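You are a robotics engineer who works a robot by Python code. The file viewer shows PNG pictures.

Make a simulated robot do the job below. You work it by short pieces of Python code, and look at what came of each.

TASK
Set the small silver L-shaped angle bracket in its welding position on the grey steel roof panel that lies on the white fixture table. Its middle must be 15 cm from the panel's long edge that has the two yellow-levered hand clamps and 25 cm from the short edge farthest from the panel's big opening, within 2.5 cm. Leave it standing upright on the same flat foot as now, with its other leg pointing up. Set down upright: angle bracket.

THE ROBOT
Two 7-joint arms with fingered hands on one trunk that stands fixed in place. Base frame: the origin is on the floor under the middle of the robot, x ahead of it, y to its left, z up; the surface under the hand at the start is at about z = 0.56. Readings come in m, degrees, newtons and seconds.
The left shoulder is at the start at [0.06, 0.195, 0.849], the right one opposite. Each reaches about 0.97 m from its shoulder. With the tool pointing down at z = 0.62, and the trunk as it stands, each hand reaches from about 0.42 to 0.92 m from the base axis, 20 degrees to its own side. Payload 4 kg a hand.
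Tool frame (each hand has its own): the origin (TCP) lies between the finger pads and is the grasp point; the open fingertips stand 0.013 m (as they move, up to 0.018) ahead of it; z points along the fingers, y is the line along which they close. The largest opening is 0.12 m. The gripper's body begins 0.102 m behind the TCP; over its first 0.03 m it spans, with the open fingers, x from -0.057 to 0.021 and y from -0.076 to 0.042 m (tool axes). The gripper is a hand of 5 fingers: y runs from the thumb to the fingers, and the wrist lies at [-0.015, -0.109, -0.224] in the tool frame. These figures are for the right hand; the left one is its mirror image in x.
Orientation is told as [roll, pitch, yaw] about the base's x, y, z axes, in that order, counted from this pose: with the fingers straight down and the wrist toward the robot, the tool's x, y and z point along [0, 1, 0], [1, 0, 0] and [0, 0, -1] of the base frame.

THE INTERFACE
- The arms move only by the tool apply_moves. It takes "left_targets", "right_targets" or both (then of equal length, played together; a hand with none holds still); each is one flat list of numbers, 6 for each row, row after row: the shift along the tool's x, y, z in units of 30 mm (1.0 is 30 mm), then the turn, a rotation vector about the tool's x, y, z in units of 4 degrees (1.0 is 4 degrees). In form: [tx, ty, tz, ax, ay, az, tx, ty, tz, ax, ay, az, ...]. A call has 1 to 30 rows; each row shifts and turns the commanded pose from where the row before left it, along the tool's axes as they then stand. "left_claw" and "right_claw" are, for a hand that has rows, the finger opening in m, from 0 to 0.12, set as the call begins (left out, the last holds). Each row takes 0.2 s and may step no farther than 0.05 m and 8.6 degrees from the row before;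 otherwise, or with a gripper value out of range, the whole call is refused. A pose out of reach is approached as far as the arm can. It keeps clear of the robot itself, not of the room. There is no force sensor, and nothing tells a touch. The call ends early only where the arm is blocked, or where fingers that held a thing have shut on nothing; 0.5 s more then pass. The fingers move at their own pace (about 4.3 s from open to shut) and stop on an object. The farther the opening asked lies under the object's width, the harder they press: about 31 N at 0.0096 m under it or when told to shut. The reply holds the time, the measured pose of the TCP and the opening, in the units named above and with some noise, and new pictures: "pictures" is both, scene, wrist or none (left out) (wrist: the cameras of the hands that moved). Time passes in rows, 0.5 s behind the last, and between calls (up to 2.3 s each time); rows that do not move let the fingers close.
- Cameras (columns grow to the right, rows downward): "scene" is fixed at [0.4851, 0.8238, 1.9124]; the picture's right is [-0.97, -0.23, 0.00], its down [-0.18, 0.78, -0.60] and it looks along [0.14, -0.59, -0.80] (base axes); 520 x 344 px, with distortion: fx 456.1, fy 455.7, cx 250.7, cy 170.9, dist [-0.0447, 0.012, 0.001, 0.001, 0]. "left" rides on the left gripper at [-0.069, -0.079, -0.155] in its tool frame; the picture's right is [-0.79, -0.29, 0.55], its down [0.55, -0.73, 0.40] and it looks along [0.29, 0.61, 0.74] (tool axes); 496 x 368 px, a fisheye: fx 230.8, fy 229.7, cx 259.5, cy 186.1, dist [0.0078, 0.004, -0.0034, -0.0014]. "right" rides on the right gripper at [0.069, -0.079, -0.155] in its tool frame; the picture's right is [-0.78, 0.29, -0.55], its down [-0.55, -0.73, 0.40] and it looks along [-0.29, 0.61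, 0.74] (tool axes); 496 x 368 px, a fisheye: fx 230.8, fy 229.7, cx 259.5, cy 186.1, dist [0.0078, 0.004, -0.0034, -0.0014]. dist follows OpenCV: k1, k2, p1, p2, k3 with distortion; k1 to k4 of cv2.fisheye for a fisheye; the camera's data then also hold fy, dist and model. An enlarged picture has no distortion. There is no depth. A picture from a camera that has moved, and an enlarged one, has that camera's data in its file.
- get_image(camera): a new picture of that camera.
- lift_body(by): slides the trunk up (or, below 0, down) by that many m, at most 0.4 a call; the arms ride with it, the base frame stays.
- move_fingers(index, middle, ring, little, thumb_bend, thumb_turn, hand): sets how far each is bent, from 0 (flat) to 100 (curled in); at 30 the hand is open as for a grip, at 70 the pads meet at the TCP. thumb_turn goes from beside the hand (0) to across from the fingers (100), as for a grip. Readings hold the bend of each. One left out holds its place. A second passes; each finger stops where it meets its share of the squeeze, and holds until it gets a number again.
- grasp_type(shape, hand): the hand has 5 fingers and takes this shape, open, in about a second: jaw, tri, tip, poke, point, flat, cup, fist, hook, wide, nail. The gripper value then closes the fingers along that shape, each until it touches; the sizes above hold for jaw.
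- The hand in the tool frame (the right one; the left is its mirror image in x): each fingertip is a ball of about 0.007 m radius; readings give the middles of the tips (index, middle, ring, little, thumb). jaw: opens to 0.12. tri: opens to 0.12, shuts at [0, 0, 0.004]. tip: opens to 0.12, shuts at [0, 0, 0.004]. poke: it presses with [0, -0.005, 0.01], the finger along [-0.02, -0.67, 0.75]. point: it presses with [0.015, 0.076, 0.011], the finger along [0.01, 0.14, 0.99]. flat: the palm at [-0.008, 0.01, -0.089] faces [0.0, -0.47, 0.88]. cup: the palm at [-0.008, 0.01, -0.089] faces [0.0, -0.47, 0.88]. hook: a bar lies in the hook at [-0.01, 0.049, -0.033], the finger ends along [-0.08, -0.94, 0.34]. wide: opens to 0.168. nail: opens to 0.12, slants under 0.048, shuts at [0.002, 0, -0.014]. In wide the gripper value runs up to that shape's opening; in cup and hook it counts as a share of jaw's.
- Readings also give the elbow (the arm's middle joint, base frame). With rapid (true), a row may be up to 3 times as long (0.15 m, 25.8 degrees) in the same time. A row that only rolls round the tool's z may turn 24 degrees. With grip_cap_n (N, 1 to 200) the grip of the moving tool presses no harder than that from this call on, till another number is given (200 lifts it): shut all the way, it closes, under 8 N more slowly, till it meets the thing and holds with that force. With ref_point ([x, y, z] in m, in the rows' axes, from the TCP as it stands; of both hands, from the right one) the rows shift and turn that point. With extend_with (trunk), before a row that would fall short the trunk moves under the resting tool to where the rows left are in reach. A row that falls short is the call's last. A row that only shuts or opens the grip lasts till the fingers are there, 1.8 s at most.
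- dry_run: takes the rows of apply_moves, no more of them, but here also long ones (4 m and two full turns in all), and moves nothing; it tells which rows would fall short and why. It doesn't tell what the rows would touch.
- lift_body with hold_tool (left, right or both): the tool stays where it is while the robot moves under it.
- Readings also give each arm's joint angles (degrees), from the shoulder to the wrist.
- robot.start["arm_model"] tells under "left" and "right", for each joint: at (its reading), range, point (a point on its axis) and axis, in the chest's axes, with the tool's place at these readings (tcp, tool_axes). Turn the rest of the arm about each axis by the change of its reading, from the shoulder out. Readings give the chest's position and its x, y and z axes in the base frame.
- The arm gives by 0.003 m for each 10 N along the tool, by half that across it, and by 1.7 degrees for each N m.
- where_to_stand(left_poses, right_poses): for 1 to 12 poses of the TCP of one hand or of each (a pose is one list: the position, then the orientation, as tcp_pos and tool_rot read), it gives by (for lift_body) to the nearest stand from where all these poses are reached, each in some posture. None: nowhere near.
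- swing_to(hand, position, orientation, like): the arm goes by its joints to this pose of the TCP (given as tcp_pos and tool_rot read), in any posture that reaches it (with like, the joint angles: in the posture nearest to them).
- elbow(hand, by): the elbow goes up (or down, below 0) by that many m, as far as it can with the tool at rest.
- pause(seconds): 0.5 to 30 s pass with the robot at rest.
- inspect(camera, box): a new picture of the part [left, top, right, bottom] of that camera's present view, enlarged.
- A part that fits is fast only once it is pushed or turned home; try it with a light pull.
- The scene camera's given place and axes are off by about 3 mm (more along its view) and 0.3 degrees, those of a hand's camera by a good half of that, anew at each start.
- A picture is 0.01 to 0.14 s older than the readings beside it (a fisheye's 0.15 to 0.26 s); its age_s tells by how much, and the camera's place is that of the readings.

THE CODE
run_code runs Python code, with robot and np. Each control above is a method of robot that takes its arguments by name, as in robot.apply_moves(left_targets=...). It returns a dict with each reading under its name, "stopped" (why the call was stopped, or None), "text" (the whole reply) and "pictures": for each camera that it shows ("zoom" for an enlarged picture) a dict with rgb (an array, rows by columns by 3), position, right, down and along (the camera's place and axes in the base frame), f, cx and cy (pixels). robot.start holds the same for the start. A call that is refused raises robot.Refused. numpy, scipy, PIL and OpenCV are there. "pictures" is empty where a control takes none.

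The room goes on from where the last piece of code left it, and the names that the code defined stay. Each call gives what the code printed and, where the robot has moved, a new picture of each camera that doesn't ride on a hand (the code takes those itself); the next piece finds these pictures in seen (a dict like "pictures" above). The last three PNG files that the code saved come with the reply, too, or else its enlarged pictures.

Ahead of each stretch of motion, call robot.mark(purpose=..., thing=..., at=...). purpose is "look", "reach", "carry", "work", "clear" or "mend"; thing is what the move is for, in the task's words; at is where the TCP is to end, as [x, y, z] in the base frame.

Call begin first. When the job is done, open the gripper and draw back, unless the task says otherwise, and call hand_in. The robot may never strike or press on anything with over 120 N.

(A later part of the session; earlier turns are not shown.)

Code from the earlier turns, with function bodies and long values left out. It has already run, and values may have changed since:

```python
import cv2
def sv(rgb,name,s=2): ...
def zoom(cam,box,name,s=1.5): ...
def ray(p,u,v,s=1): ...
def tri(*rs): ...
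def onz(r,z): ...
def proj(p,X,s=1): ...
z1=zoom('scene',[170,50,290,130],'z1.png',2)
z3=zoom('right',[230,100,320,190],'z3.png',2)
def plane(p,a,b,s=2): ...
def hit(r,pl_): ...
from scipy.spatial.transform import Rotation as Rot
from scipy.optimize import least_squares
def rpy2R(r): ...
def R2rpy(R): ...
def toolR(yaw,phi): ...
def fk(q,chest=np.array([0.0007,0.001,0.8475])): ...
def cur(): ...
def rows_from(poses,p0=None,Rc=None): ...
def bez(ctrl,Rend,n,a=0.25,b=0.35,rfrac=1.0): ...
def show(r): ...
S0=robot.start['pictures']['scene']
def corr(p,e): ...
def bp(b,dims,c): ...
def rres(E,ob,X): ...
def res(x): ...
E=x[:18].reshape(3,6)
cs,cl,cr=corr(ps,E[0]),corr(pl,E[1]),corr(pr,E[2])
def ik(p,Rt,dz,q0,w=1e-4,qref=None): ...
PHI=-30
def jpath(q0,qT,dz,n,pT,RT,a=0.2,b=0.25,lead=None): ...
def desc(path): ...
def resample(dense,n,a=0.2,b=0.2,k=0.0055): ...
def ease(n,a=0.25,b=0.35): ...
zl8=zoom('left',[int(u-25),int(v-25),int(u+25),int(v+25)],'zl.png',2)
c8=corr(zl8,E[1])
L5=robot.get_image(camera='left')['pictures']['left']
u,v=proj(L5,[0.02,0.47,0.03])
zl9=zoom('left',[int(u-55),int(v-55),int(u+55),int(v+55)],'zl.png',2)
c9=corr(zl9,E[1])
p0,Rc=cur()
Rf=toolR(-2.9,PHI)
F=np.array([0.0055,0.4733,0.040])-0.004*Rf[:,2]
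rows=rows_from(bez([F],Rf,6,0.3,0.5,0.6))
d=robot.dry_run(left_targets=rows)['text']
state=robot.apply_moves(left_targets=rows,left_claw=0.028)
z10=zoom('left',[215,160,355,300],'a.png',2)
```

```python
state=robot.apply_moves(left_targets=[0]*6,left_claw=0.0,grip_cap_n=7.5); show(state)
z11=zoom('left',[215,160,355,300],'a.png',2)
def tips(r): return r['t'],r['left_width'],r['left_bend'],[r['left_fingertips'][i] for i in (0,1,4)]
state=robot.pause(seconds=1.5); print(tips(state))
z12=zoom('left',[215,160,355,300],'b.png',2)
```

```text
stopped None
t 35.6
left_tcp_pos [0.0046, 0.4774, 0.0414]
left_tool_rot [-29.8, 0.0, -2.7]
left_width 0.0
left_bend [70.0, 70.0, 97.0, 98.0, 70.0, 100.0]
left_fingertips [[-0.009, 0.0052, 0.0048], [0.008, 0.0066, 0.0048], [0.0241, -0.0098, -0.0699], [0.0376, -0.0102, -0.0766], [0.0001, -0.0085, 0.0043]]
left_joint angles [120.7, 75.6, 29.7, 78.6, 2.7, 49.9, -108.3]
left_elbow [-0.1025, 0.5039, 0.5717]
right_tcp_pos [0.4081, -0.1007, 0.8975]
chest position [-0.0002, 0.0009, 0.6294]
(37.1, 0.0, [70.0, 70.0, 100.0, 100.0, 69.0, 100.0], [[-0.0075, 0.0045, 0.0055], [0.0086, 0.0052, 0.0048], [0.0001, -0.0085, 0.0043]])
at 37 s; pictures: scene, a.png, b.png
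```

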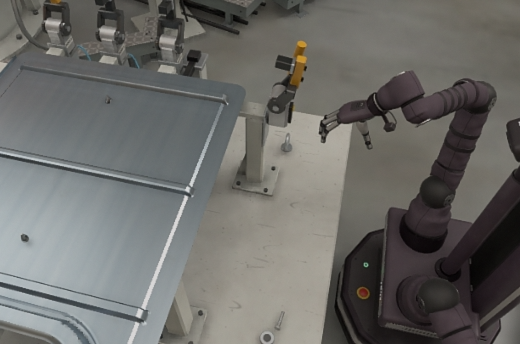

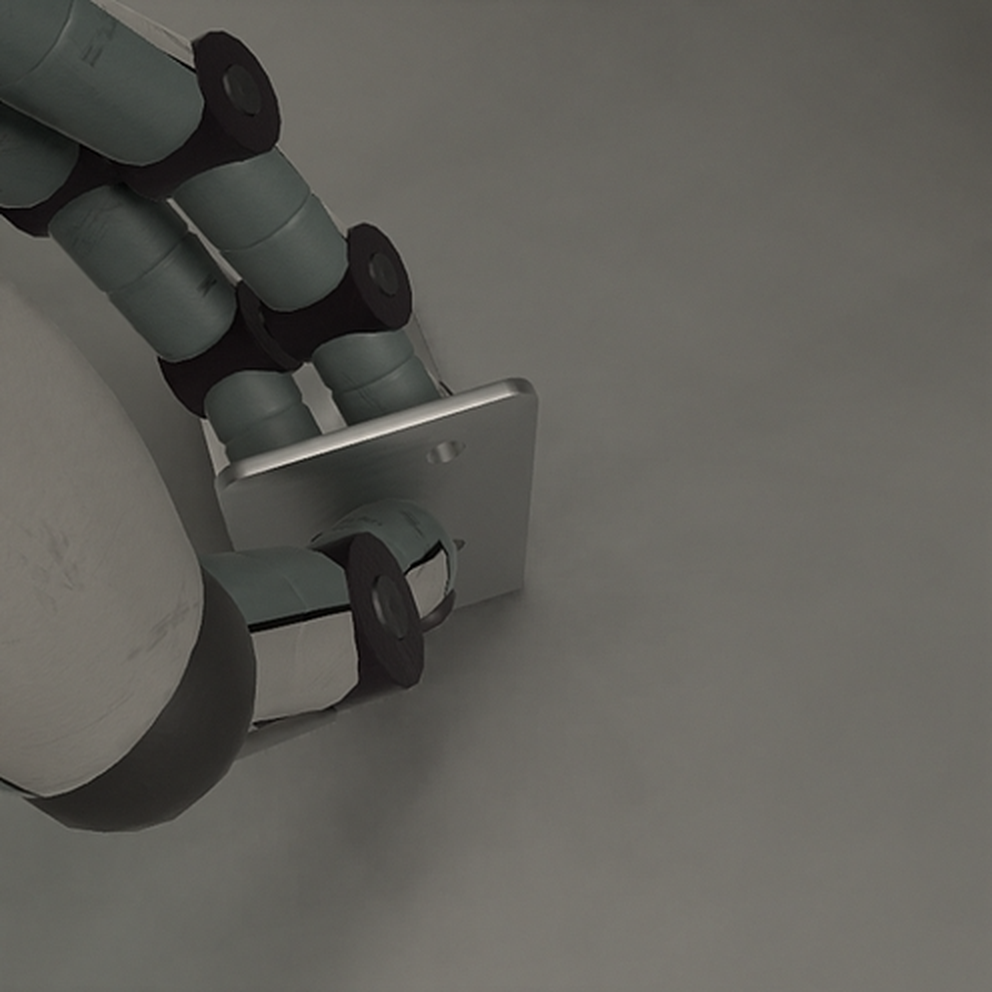

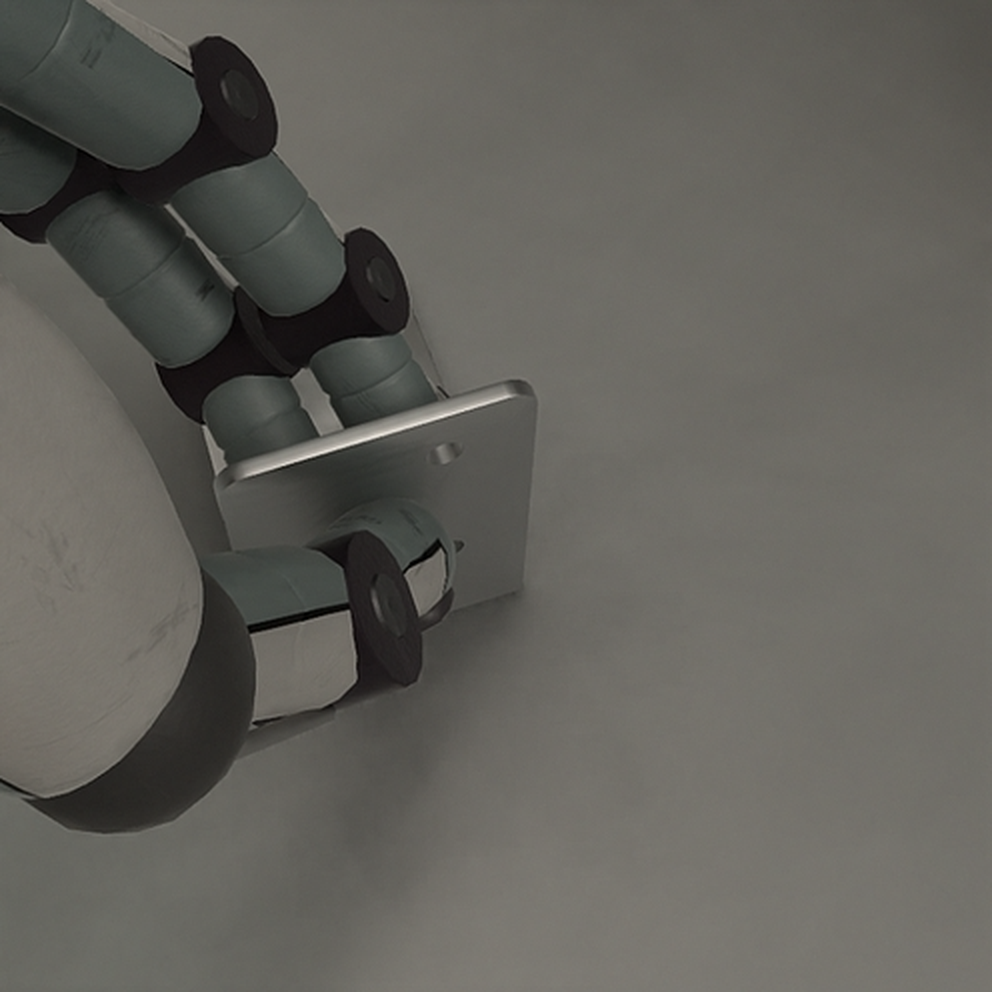

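```python
Fp,FR=cur()
robot.mark(purpose='carry',thing='angle bracket',at=[0.857,0.031,0.995])
state=robot.apply_moves(left_targets=rows_from(bez([Fp+[0,0,0.02]],FR,3,0.4,0.4))); print(state['stopped'],tips(state))
z13=zoom('left',[215,160,355,300],'a.png',2)
for i in range(2):
    state=robot.pause(seconds=2.5); print(tips(state),state['left_fingertips'][2:4])
z14=zoom('left',[215,160,355,300],'b.png',2)
```

```text
None (38.1, 0.0, [70.0, 70.0, 100.0, 100.0, 69.0, 100.0], [[-0.0075, 0.0045, 0.0055], [0.0086, 0.0052, 0.0048], [-0.0006, -0.0084, 0.0028]])
(40.6, 0.0, [70.0, 70.0, 100.0, 100.0, 69.0, 100.0], [[-0.0075, 0.0045, 0.0055], [0.0086, 0.0052, 0.0048], [-0.0006, -0.0084, 0.0028]]) [[0.0242, -0.0059, -0.0794], [0.038, -0.0069, -0.084]]
(43.1, 0.0, [70.0, 70.0, 100.0, 100.0, 70.0, 100.0], [[-0.0092, 0.0047, 0.005], [0.0086, 0.0052, 0.0048], [-0.0002, -0.0081, 0.0042]]) [[0.0242, -0.0059, -0.0794], [0.038, -0.0069, -0.084]]
at 43 s; pictures: scene, a.png, b.png
```

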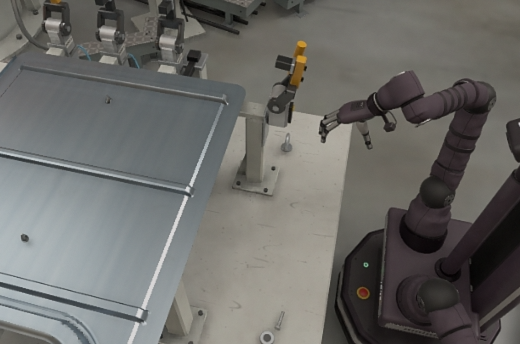

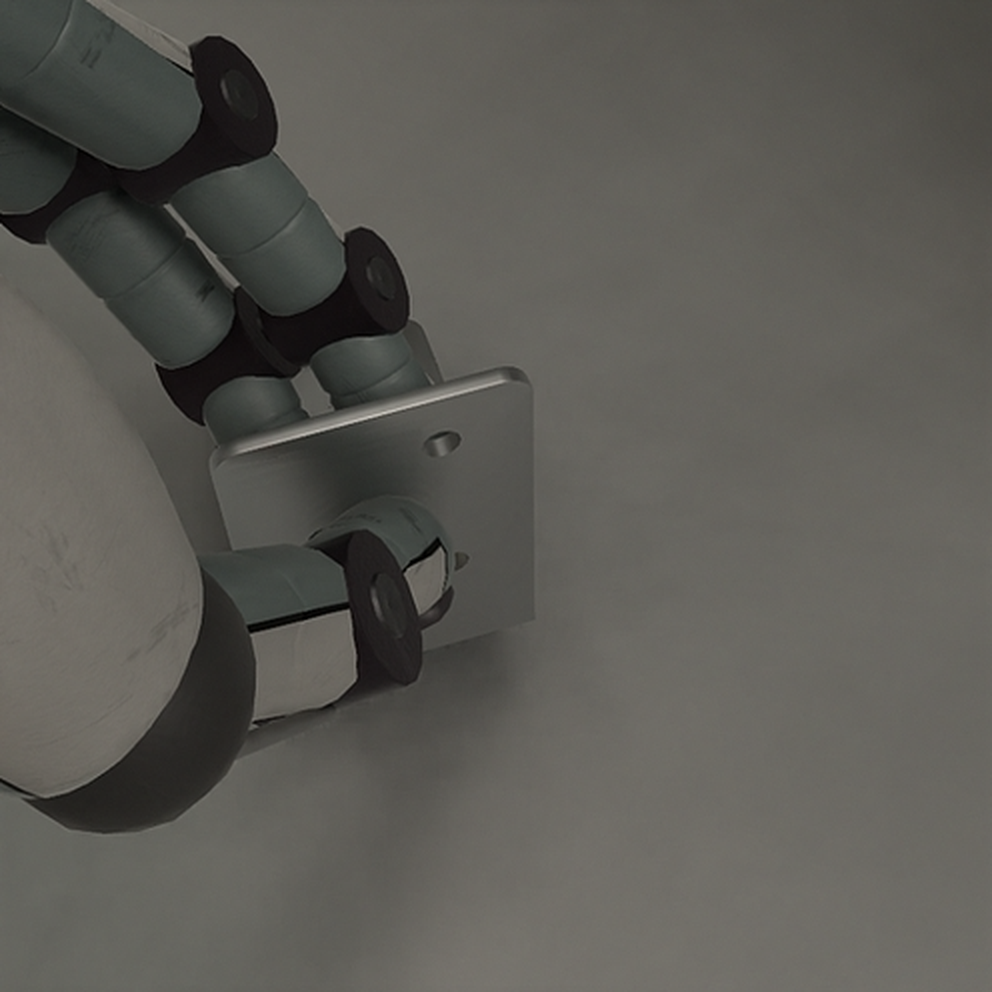

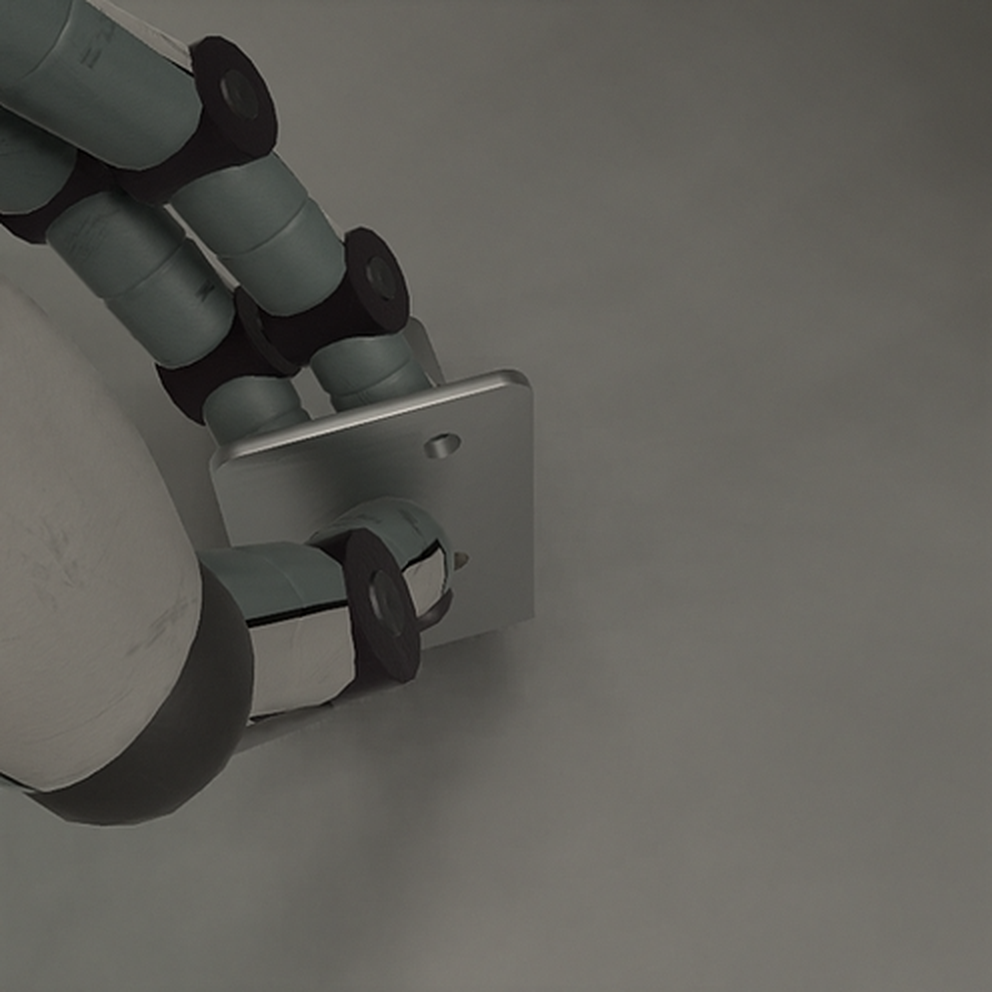

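```python
def track(a,b):
    out={}
    for k,(u,v) in {'hole':(443,446),'corner':(515,378),'thumbDIP':(388,595),'thumbMCP':(150,815),'index':(377,278)}.items():
        g=lambda p:cv2.GaussianBlur(cv2.resize(cv2.cvtColor(np.asarray(p['rgb']).astype(np.uint8),cv2.COLOR_RGB2GRAY),None,fx=2,fy=2),(5,5),1)
        A,Bb=g(a),g(b);t=A[v-30:v+30,u-30:u+30];m=cv2.matchTemplate(Bb[v-80:v+80,u-80:u+80],t,cv2.TM_CCOEFF_NORMED);_,s,_,l=cv2.minMaxLoc(m);out[k]=(l[0]-50,l[1]-50,round(s,2))
    return out
print(track(z14,z13))
for i in range(2):
    state=robot.pause(seconds=3); print(tips(state))
    z15=zoom('left',[215,160,355,300],'b.png',2); print(track(z14,z15))
```

```text
{'hole': (0, -2, 0.99), 'corner': (0, -3, 0.99), 'thumbDIP': (1, 0, 0.99), 'thumbMCP': (2, 7, 1.0), 'index': (0, 0, 1.0)}
(46.1, 0.0, [70.0, 70.0, 100.0, 100.0, 70.0, 100.0], [[-0.0092, 0.0047, 0.005], [0.0086, 0.0052, 0.0048], [-0.0002, -0.0081, 0.0042]])
{'hole': (0, 0, 1.0), 'corner': (0, 0, 1.0), 'thumbDIP': (0, 0, 1.0), 'thumbMCP': (0, 0, 1.0), 'index': (0, 0, 1.0)}
(49.1, 0.0, [70.0, 70.0, 100.0, 100.0, 70.0, 100.0], [[-0.0092, 0.0047, 0.005], [0.0086, 0.0052, 0.0048], [-0.0012, -0.0085, 0.0037]])
{'hole': (2, -4, 0.98), 'corner': (1, -4, 0.98), 'thumbDIP': (3, -3, 0.99), 'thumbMCP': (3, 3, 1.0), 'index': (3, -2, 1.0)}
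at 49 s; pictures: scene, b.png
```

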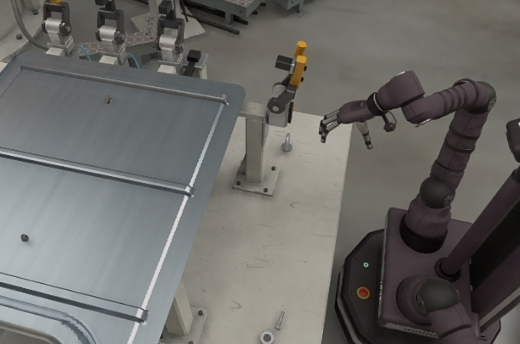

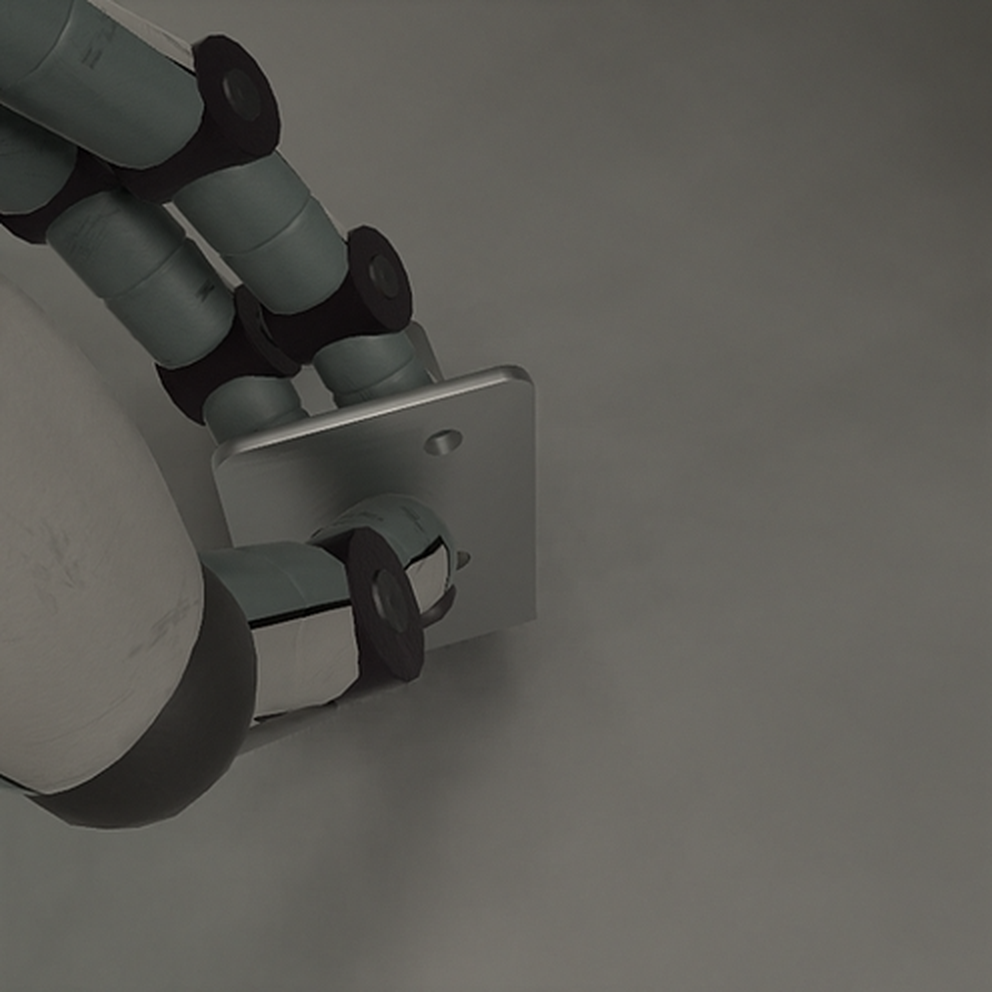

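```python
state=robot.lift_body(by=0.12); print(state['stopped'],tips(state))
z16=zoom('left',[215,160,355,300],'a.png',2); tk=track(z14,z16); print(tk)
assert state['stopped'] is None and tk['corner'][2]>0.8 and max(abs(tk['corner'][0]),abs(tk['corner'][1]))<14
state=robot.lift_body(by=0.4); show(state)
z16=zoom('left',[215,160,355,300],'a.png',2); print(track(z14,z16))
Rp=toolR(25,PHI); H=np.array([0.857,0.031,1.035])
path=bez([[0.12,0.65,0.95],[0.55,0.45,1.10],H],Rp,30,0.18,0.22,rfrac=0.5)
desc(path[2::3])
```

```text
None (51.3, 0.0, [70.0, 70.0, 100.0, 100.0, 70.0, 100.0], [[-0.0092, 0.0047, 0.005], [0.0086, 0.0052, 0.0048], [-0.0012, -0.0085, 0.0037]])
{'hole': (1, -4, 0.87), 'corner': (2, -5, 0.91), 'thumbDIP': (3, -3, 0.99), 'thumbMCP': (4, 3, 1.0), 'index': (3, -2, 0.97)}
stopped None
t 56.7
left_tcp_pos [0.0042, 0.4761, 0.5791]
left_tool_rot [-29.8, 0.0, -2.7]
left_width 0.0
left_bend [70.0, 70.0, 100.0, 100.0, 70.0, 100.0]
left_fingertips [[-0.0085, 0.005, 0.0046], [0.0086, 0.0052, 0.0048], [0.0242, -0.0059, -0.0794], [0.038, -0.0069, -0.084], [0.0, -0.0091, 0.0038]]
left_joint angles [119.4, 71.8, 26.8, 81.4, 7.7, 50.1, -110.9]
left_elbow [-0.096, 0.5127, 1.1161]
right_tcp_pos [0.4075, -0.0996, 1.4168]
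chest position [-0.0003, 0.0017, 1.1483]
{'hole': (-1, 1, 0.78), 'corner': (4, -1, 0.35), 'thumbDIP': (1, 2, 0.97), 'thumbMCP': (1, 6, 1.0), 'index': (-1, 1, 0.98)}
[0.0231 0.4987 0.6312] [-30.  -0.  -0.] 0.06 2.7
[0.0868 0.5327 0.7469] [-30.  -0.   6.] 0.136 6.1
[0.1833 0.5356 0.8551] [-30.  -0.  13.] 0.145 6.5
[0.2979 0.5034 0.9383] [-30.  -0.  19.] 0.145 6.5
[0.4176 0.4437 0.9954] [-30.   0.  25.] 0.145 6.0
[0.5345 0.3642 1.0302] [-30.   0.  25.] 0.146 0.0
[0.6448 0.2707 1.0469] [-30.   0.  25.] 0.146 0.0
[0.7468 0.1667 1.0489] [-30.   0.  25.] 0.146 0.0
[0.8271 0.0706 1.0406] [-30.   0.  25.] 0.125 0.0
[0.857 0.031 1.035] [-30.   0.  25.] 0.05 0.0
at 57 s; pictures: scene, a.png
```

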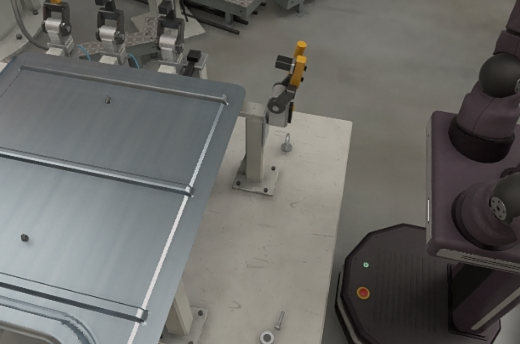

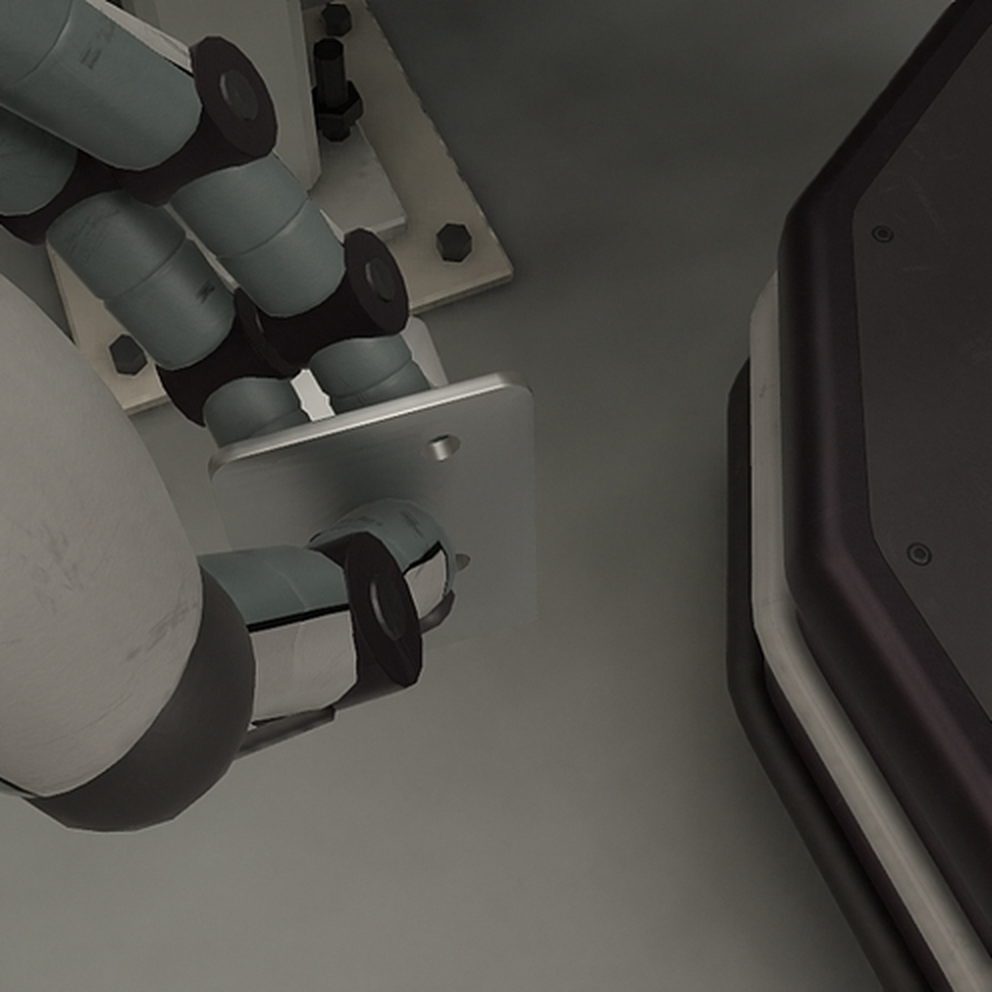

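```python
Rp=Rot.from_euler('z',25,degrees=True).as_matrix()@Rot.from_euler('y',-5,degrees=True).as_matrix()@toolR(0,PHI)
H=np.array([0.857,0.031,1.02])
path=bez([[0.12,0.65,0.95],[0.55,0.45,1.12],H],Rp,30,0.16,0.2,rfrac=0.5)
rows=rows_from(path); print(robot.dry_run(left_targets=rows)['text'])
q=np.array(state['left_joint angles'])
for p,Rt in path[1::2]:
    q,e,P=ik(p,Rt,0.3,q); print(p,np.round(q),round(e,4),P[3],P[5])
```

```text
every row is in reach
left fingertips at the last pose, as now bent (base frame): [[0.866, 0.026, 1.023], [0.86, 0.04, 1.015], [0.822, 0.083, 1.079], [0.815, 0.096, 1.076], [0.851, 0.027, 1.019]]
[0.0131 0.488  0.6056] [ 120.   68.   28.   84.    9.   50. -110.] 0.0 [-0.0931  0.5146  1.1382] [-0.0933  0.6146  0.7919]
[0.0425 0.5139 0.6737] [ 121.   58.   30.   91.   14.   51. -106.] 0.0 [-0.0845  0.5147  1.1986] [-0.0735  0.6334  0.859 ]
[0.0907 0.5337 0.7538] [ 121.   47.   35.   98.   21.   51. -101.] 0.0 [-0.0648  0.5046  1.2674] [-0.0363  0.6439  0.9377]
[0.1515 0.5386 0.8274] [121.  36.  39. 105.  30.  49. -96.] 0.0 [-0.0366  0.4841  1.3289] [0.0144 0.6386 1.0098]
[0.222  0.5281 0.8913] [119.  25.  45. 112.  40.  46. -91.] 0.0 [-0.0025  0.4551  1.3806] [0.0754 0.6172 1.072 ]
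[0.2982 0.5033 0.9437] [117.  15.  50. 117.  50.  41. -86.] 0.0 [0.0332 0.4198 1.4208] [0.1431 0.5809 1.1225]
[0.3768 0.4666 0.9844] [112.   8.  56. 120.  61.  34. -81.] 0.0 [0.0637 0.3844 1.4477] [0.214  0.5321 1.1612]
[0.4552 0.4203 1.0141] [102.   6.  61. 120.  62.  23. -69.] 0.0 [0.0815 0.3692 1.456 ] [0.2896 0.4809 1.1901]
[0.5318 0.3663 1.0339] [ 72.   8.  50. 119.  44.   8. -42.] 0.0001 [0.1095 0.3713 1.4516] [0.3662 0.4269 1.2099]
[0.6055 0.3061 1.045 ] [ 11.  13.  -1. 114.  32.   2. -18.] 0.0003 [0.1718 0.3315 1.4555] [0.44   0.3667 1.221 ]
[0.6758 0.241  1.0482] [-17.  24. -23. 104.  32.   3.  -7.] 0.0001 [0.2337 0.266  1.4488] [0.5102 0.3016 1.2242]
[0.7421 0.1719 1.0444] [-29.  39. -33.  92.  33.   5.   4.] 0.0 [0.2843 0.1897 1.4224] [0.5765 0.2325 1.2204]
[0.8016 0.1027 1.0349] [-34.  53. -39.  77.  33.  11.  16.] 0.0 [0.3212 0.1178 1.3748] [0.6361 0.1633 1.2109]
[0.8426 0.0504 1.0245] [-36.  65. -44.  64.  32.  16.  27.] 0.0 [0.343  0.0749 1.3242] [0.677  0.111  1.2005]
[0.857 0.031 1.02 ] [-36.  69. -46.  58.  31.  18.  32.] 0.0 [0.3506 0.063  1.302 ] [0.6914 0.0916 1.196 ]
at 57 s; pictures: scene
```

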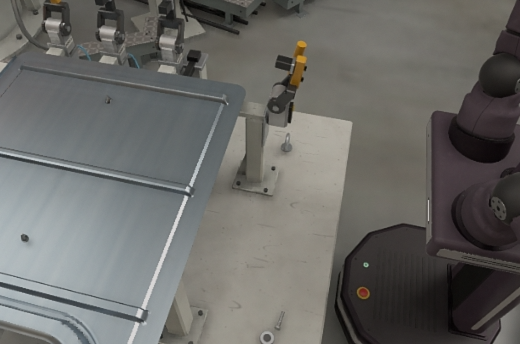

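```python
Rp=Rot.from_euler('z',2,degrees=True).as_matrix()@Rot.from_euler('y',-5,degrees=True).as_matrix()@toolR(0,PHI)
H=np.array([0.856,0.043,1.02])
path=bez([[0.15,0.62,0.93],[0.55,0.42,1.12],H],Rp,30,0.16,0.2,rfrac=1)
rows=rows_from(path); print(robot.dry_run(left_targets=rows)['text'])
q=np.array(state['left_joint angles'])
for p,Rt in path[1::2]:
    q,e,P=ik(p,Rt,0.3,q); print(p,np.round(q),round(e,4),P[3],P[5])
```

```text
every row is in reach
left fingertips at the last pose, as now bent (base frame): [[0.862, 0.036, 1.024], [0.862, 0.051, 1.015], [0.844, 0.105, 1.079], [0.842, 0.12, 1.076], [0.849, 0.043, 1.019]]
[0.0154 0.486  0.6046] [ 119.   68.   27.   84.    9.   50. -110.] 0.0 [-0.0893  0.5163  1.1377] [-0.0879  0.615   0.791 ]
[0.0494 0.5067 0.6697] [ 118.   58.   30.   91.   12.   51. -106.] 0.0 [-0.0721  0.5204  1.1965] [-0.0556  0.6352  0.8555]
[0.1006 0.5207 0.7458] [ 116.   47.   33.   99.   17.   51. -101.] 0.0 [-0.0448  0.5139  1.262 ] [-0.0064  0.6486  0.9308]
[0.1615 0.5217 0.816 ] [114.  37.  37. 104.  22.  51. -95.] 0.0 [-0.0132  0.4969  1.3189] [0.0525 0.649  1.0003]
[0.2298 0.5096 0.8781] [110.  28.  41. 109.  28.  51. -89.] 0.0 [0.0194 0.4727 1.3647] [0.1187 0.6362 1.0616]
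[0.3028 0.4854 0.9304] [104.  21.  46. 111.  32.  48. -81.] 0.0 [0.0491 0.4462 1.398 ] [0.1896 0.6114 1.1132]
[0.3781 0.4508 0.9726] [ 97.  16.  49. 112.  35.  44. -71.] 0.0 [0.074  0.4246 1.4178] [0.263  0.5761 1.1546]
[0.4539 0.4074 1.0048] [ 86.  15.  51. 111.  33.  37. -58.] 0.0 [0.0974 0.4139 1.4244] [0.3368 0.5321 1.1859]
[0.5287 0.3569 1.0274] [ 70.  17.  49. 109.  25.  29. -43.] 0.0 [0.1295 0.4108 1.4206] [0.4096 0.4809 1.2077]
[0.6016 0.3005 1.0411] [ 50.  21.  40. 104.  14.  23. -25.] 0.0 [0.177  0.4    1.4126] [0.4805 0.4238 1.2205]
[0.6717 0.2395 1.0464] [ 29.  27.  28.  98.   5.  18. -10.] 0.0 [0.2342 0.3705 1.4021] [0.5486 0.3621 1.225 ]
[0.7385 0.1748 1.0441] [12. 36. 17. 87. -1. 17.  1.] 0.0 [0.2913 0.3237 1.3839] [0.6135 0.2966 1.2218]
[0.7991 0.1099 1.0351] [ 1. 46. 10. 74. -5. 18. 10.] 0.0 [0.3404 0.2685 1.3522] [0.6722 0.2311 1.212 ]
[0.8411 0.0611 1.0246] [-5. 56.  7. 61. -8. 21. 15.] 0.0 [0.3714 0.2241 1.3149] [0.7129 0.1818 1.2009]
[0.856 0.043 1.02 ] [-6. 60.  7. 55. -9. 22. 17.] 0.0 [0.3816 0.2068 1.2967] [0.7273 0.1635 1.196 ]
at 57 s; pictures: scene
```

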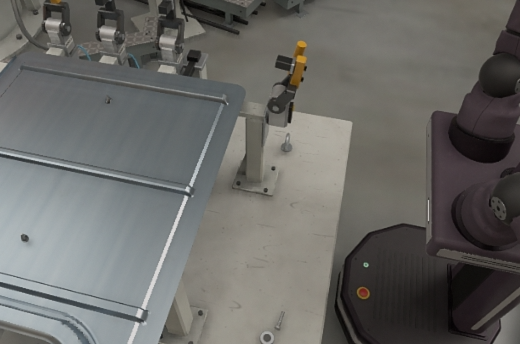

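```python
robot.mark(purpose='carry',thing='angle bracket',at=[0.856,0.043,0.994])
state=robot.apply_moves(left_targets=rows); show(state)
z17=zoom('left',[215,160,355,300],'a.png',2); print(track(z14,z17))
C=np.array(state['left_tcp_pos'])+[0.025,0,-0.025]
u,v=proj(S0,C); s17=zoom('scene',[int(u-40),int(v-30),int(u+40),int(v+30)],'b.png',2)
R5=robot.get_image(camera='right')['pictures']['right']
u,v=proj(R5,C); r17=zoom('right',[int(u-30),int(v-30),int(u+30),int(v+30)],'c.png',2)
```

```text
stopped None
t 63.2
left_tcp_pos [0.8587, 0.0442, 1.0221]
left_tool_rot [-29.9, -4.9, 2.2]
left_width 0.0
left_bend [70.0, 70.0, 100.0, 100.0, 70.0, 100.0]
left_fingertips [[-0.0086, 0.0039, 0.0047], [0.0086, 0.0052, 0.0048], [0.0242, -0.0059, -0.0794], [0.038, -0.0069, -0.084], [0.0, -0.0091, 0.0038]]
left_joint angles [-5.5, 59.5, 8.4, 55.3, -11.5, 22.3, 19.2]
left_elbow [0.3788, 0.212, 1.2981]
right_tcp_pos [0.409, -0.1018, 1.4168]
chest position [0.0014, -0.0003, 1.1485]
{'hole': (0, 0, 0.74), 'corner': (0, -1, 0.6), 'thumbDIP': (2, 2, 0.98), 'thumbMCP': (2, 6, 1.0), 'index': (2, -1, 0.99)}
at 63 s; pictures: scene, a.png, b.png, c.png
```

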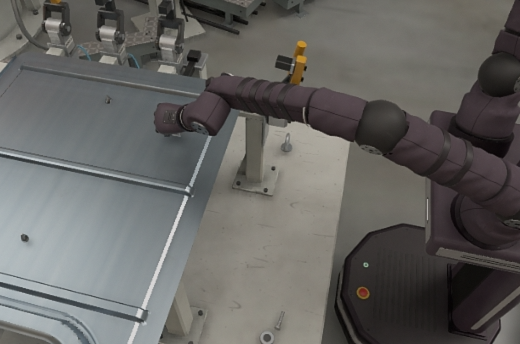

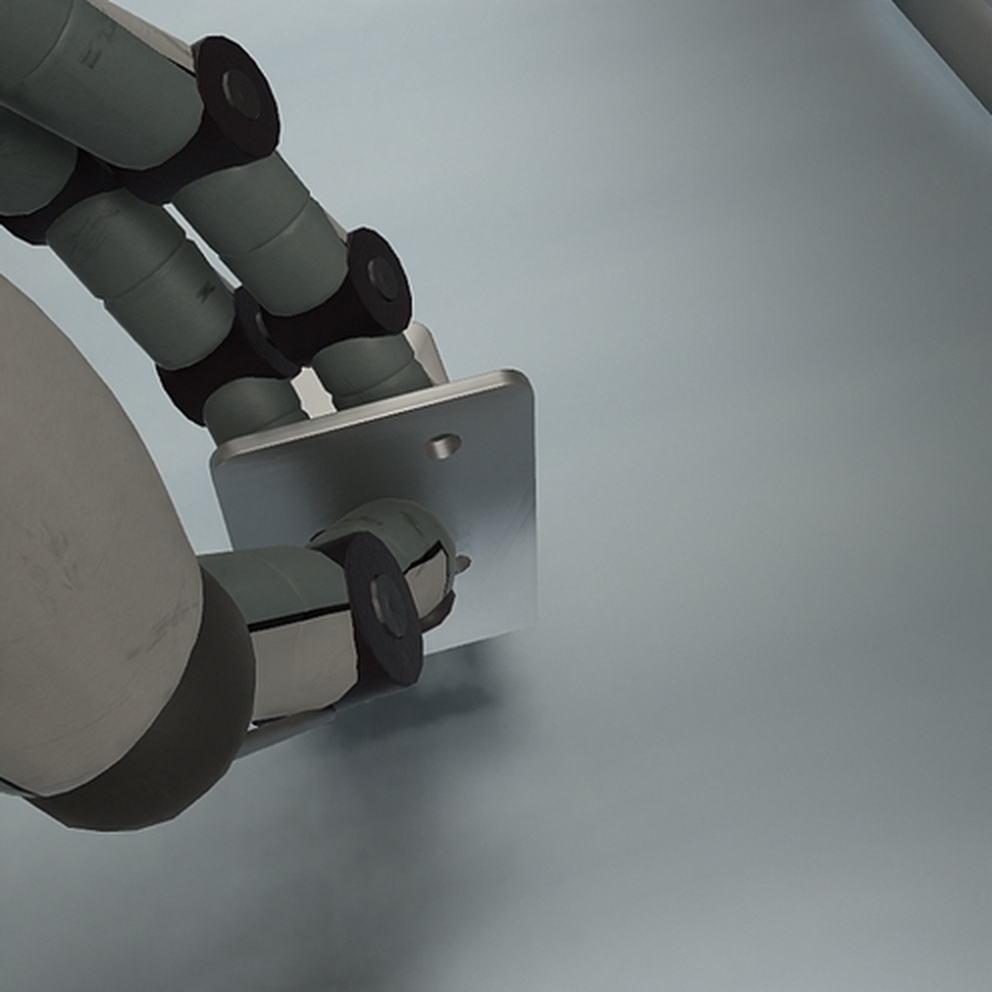

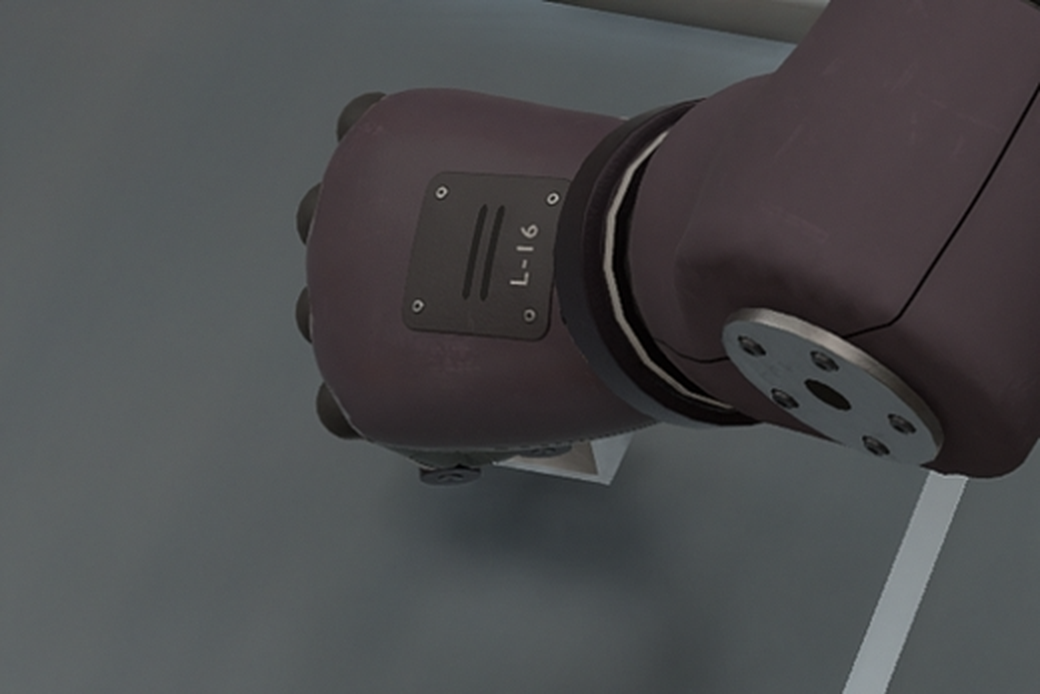

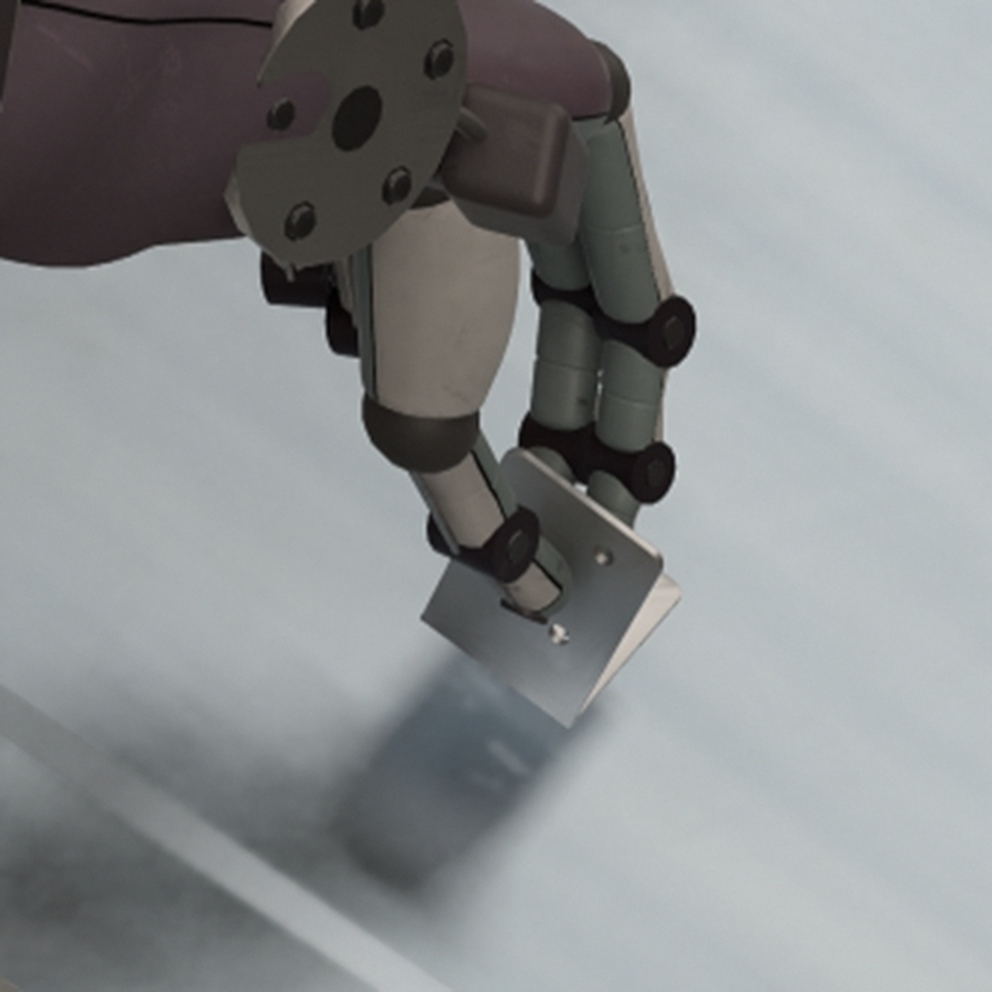

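```python
def fitpose(obs,x0):
    def f(x):
        Rb=Rot.from_euler('xyz',x[3:]).as_matrix()
        return np.concatenate([rres(E,o,x[:3]+Rb@np.array(c)) for c,o in obs])
    s=least_squares(f,x0,x_scale=0.001); return s.x,np.round(np.linalg.norm(s.fun.reshape(-1,3),axis=1),1)
obs=[((0,-.02,0),(1,z17,538,626)),((0,-.02,.06),(1,z17,535,375)),((0,.02,.06),(1,z17,208,463)),((.06,-.02,.003),(1,z17,424,317)),
((0,-.02,0),(2,r17,570,728)),((0,.02,0),(2,r17,420,619)),((0,-.02,.06),(2,r17,663,564)),((0,.02,.06),(2,r17,510,446)),((.06,-.02,.003),(2,r17,684,591)),
((0,.02,0),(0,s17,611,486))]
xb,rr=fitpose(obs,np.array([0.856,0.04,0.98,0,0,0]));print(xb[:3],np.degrees(xb[3:]),rr)
# mirror image in the panel
Rb=Rot.from_euler('xyz',xb[3:]).as_matrix()
for zp in (0.948,0.951,0.954,0.957):
    o=[]
    for c in ((0,-.02,.06),(0,.02,.06),(0,-.01,.02),(0,.02,0)):
        X=xb[:3]+Rb@np.array(c);X[2]=2*zp-X[2];o.append(np.round(proj(corr(r17,E[2]),X,2)))
    print(zp,o)
L6=robot.get_image(camera='left')['pictures']['left']; sv(L6['rgb'],'l.png')
pl2=zoom('left',[330,100,470,330],'b.png',2)
pr2=zoom('right',[165,85,290,200],'c.png',2)
```

```text
[0.8545 0.0412 0.9799] [-0.3443  2.8961 -1.2437] [2.8 2.2 2.7 2.5 4.  3.7 3.  3.8 2.6 0.5]
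0.948 [array([402., 995.]), array([268., 900.]), array([411., 895.]), array([328., 777.])]
0.951 [array([409., 983.]), array([274., 888.]), array([419., 882.]), array([335., 764.])]
0.954 [array([415., 971.]), array([280., 875.]), array([426., 869.]), array([342., 749.])]
0.957 [array([423., 959.]), array([287., 862.]), array([433., 856.]), array([349., 735.])]
at 63 s; pictures: l.png, b.png, c.png
```

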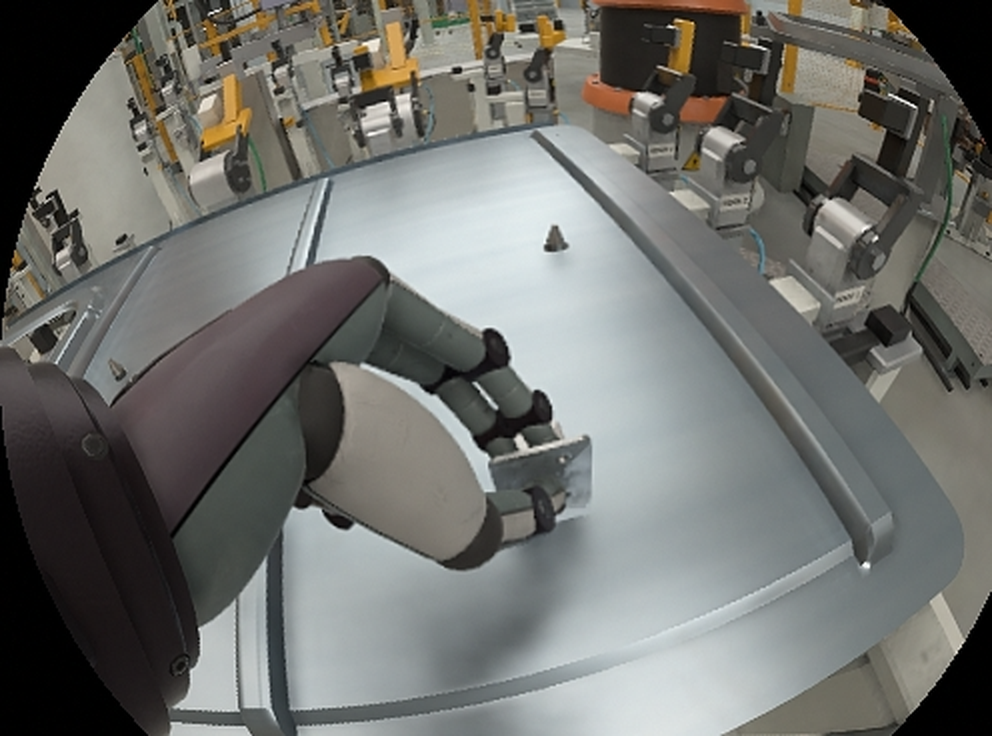

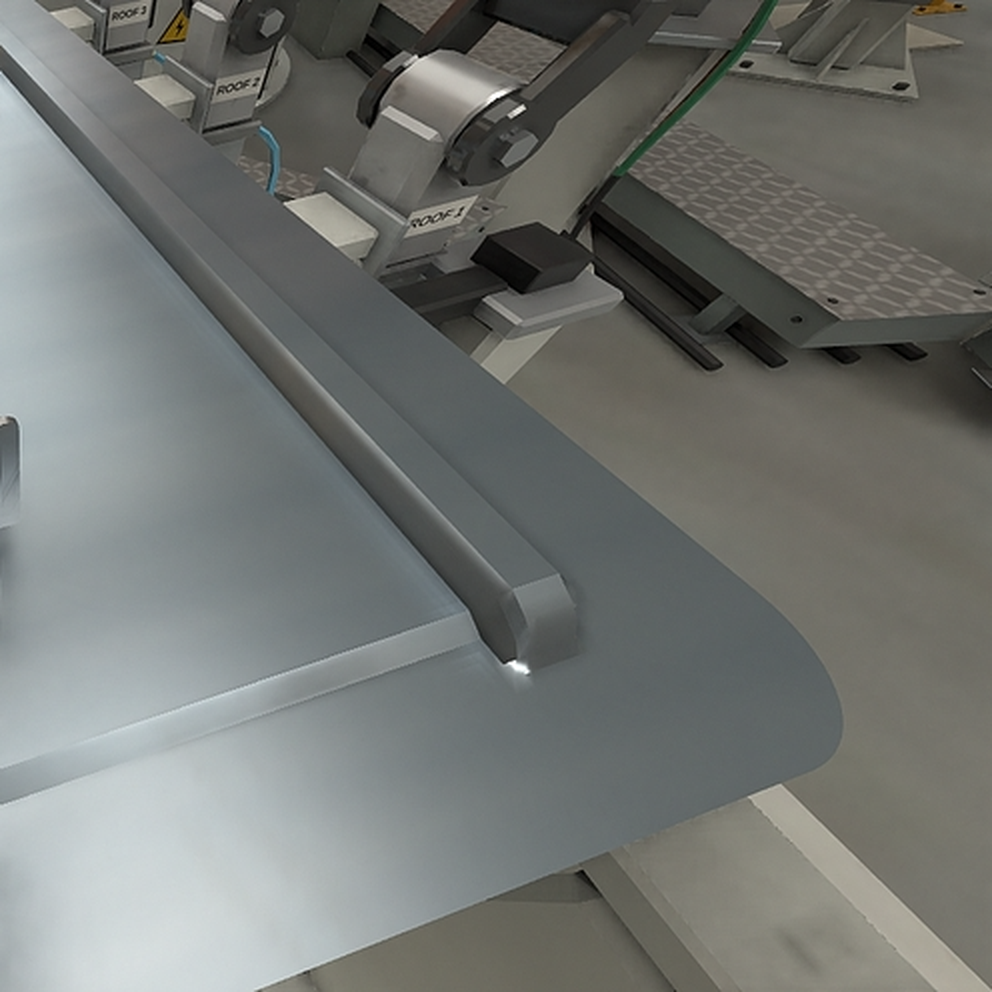

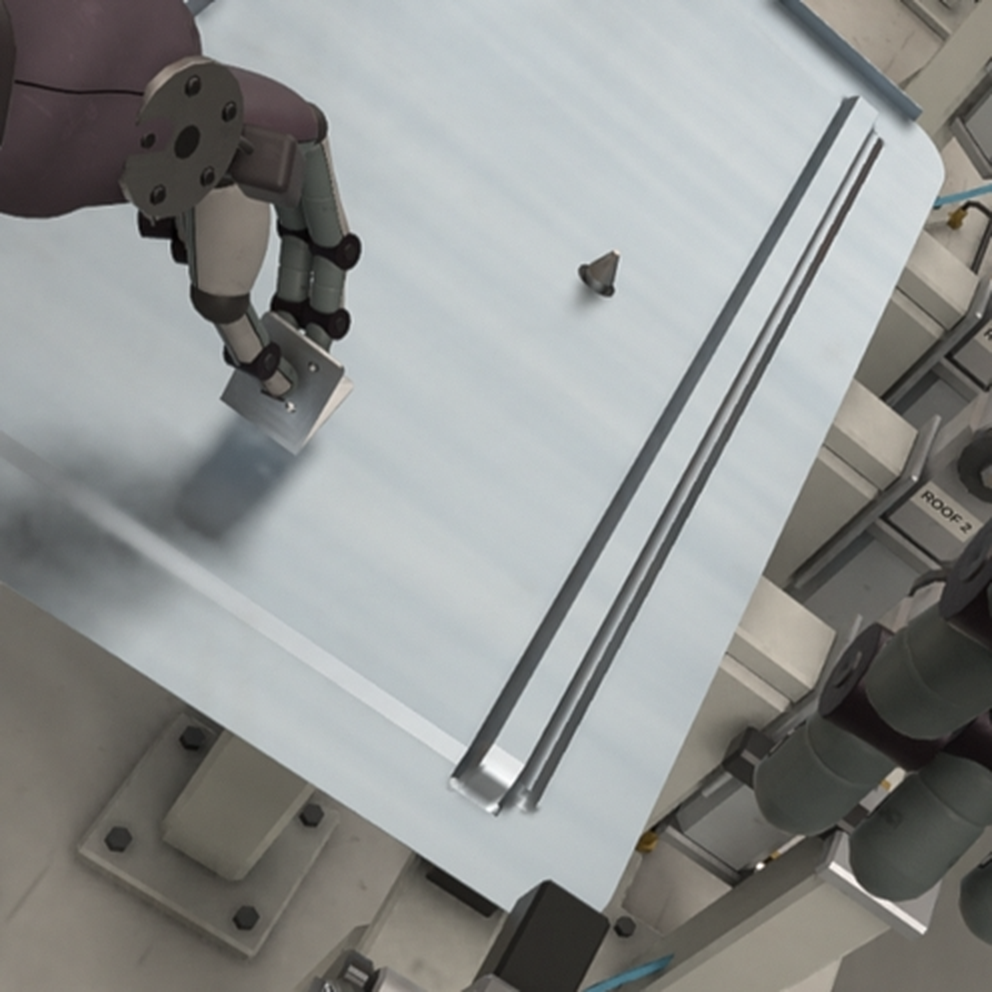

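```python
cl2,cr2=corr(pl2,E[1]),corr(pr2,E[2])
rs={'L2':ray(cl2,466,609,2),'S':ray(corr(z1,E[0]),444,460,2),'R0':ray(corr(z3,E[2]),366,411,2),'R2':ray(cr2,467,745,2),'L0':ray(cl,612,453,2)}
import itertools
print(tri(*rs.values()))
for a_,b_ in itertools.combinations(rs,2): print(a_,b_,*tri(rs[a_],rs[b_]))
ST=plane(cl2,(0,768),(465,610)); ST2=plane(cs,(806,204),(657,578))
for uv in ((0,432),(250,600),(460,741)): print('step top',hit(ray(cr2,*uv,2),ST),hit(ray(cr2,*uv,2),ST2))
for uv in ((205,362),(480,570),(757,781)): print('step top R0',hit(ray(cr,*uv,2),ST),hit(ray(cr,*uv,2),ST2))
LE=plane(cl2,(255,991),(790,781)); SE=plane(cl2,(45,0),(740,577))
print('long',hit(ray(cr2,0,583,2),LE),hit(ray(cr2,510,908,2),LE))
print('short',hit(ray(cr2,925,225,2),SE),hit(ray(cr2,620,880,2),SE))
print('pin base',tri(ray(corr(L6,E[1]),556,245,2),ray(cs,285,192,2),ray(cr2,597,281,2)))
for sel in (obs[:4],obs[4:9]):
    a_,b_=fitpose(sel,xb);print(a_[:3],np.degrees(a_[3:]),b_)
```

```text
(array([ 0.7924, -0.1156,  0.9548]), [2.2, 1.2, 2.1, 2.0, 2.3])
L2 S [ 0.7902 -0.1099  0.9601] [1.0, 1.0]
L2 R0 [ 0.7922 -0.1163  0.952 ] [0.9, 0.9]
L2 R2 [ 0.7928 -0.1151  0.9547] [2.0, 2.0]
L2 L0 [ 0.7909 -0.1111  0.9585] [0.7, 0.7]
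S R0 [ 0.7916 -0.1169  0.9536] [0.3, 0.3]
S R2 [ 0.792  -0.1157  0.9564] [1.3, 1.3]
S L0 [ 0.7897 -0.1109  0.9599] [0.2, 0.2]
R0 R2 [ 0.8017 -0.1184  0.9452] [0.7, 0.7]
R0 L0 [ 0.7961 -0.1176  0.952 ] [1.9, 1.9]
R2 L0 [ 0.7954 -0.1164  0.9545] [0.4, 0.4]
step top [0.7906 0.1195 0.9574] [0.7895 0.1191 0.959 ]
step top [ 0.7907 -0.0012  0.9585] [ 0.7876 -0.0015  0.9627]
step top [ 0.7907 -0.1121  0.9597] [ 0.7858 -0.1113  0.9662]
step top R0 [0.7913 0.1931 0.9506] [0.7931 0.1941 0.9492]
step top R0 [0.791  0.054  0.9551] [0.7901 0.0538 0.9558]
step top R0 [ 0.7907 -0.1136  0.9596] [ 0.787  -0.1128  0.9626]
long [0.7313 0.0808 0.9512] [ 0.7318 -0.1699  0.9551]
short [ 1.4063 -0.2126  0.9566] [ 0.7872 -0.2145  0.9441]
pin base (array([ 1.123 , -0.0457,  0.9559]), [1.9, 1.5, 2.1])
[0.8536 0.0423 0.9796] [-0.2053  2.9528 -1.1834] [0.2 0.3 0.2 0.1]
[0.8632 0.04   0.9737] [-0.4489  3.2554 -1.3768] [0.6 0.3 0.3 0.2 0.2]
at 63 s; pictures: none, as the robot has not moved
```

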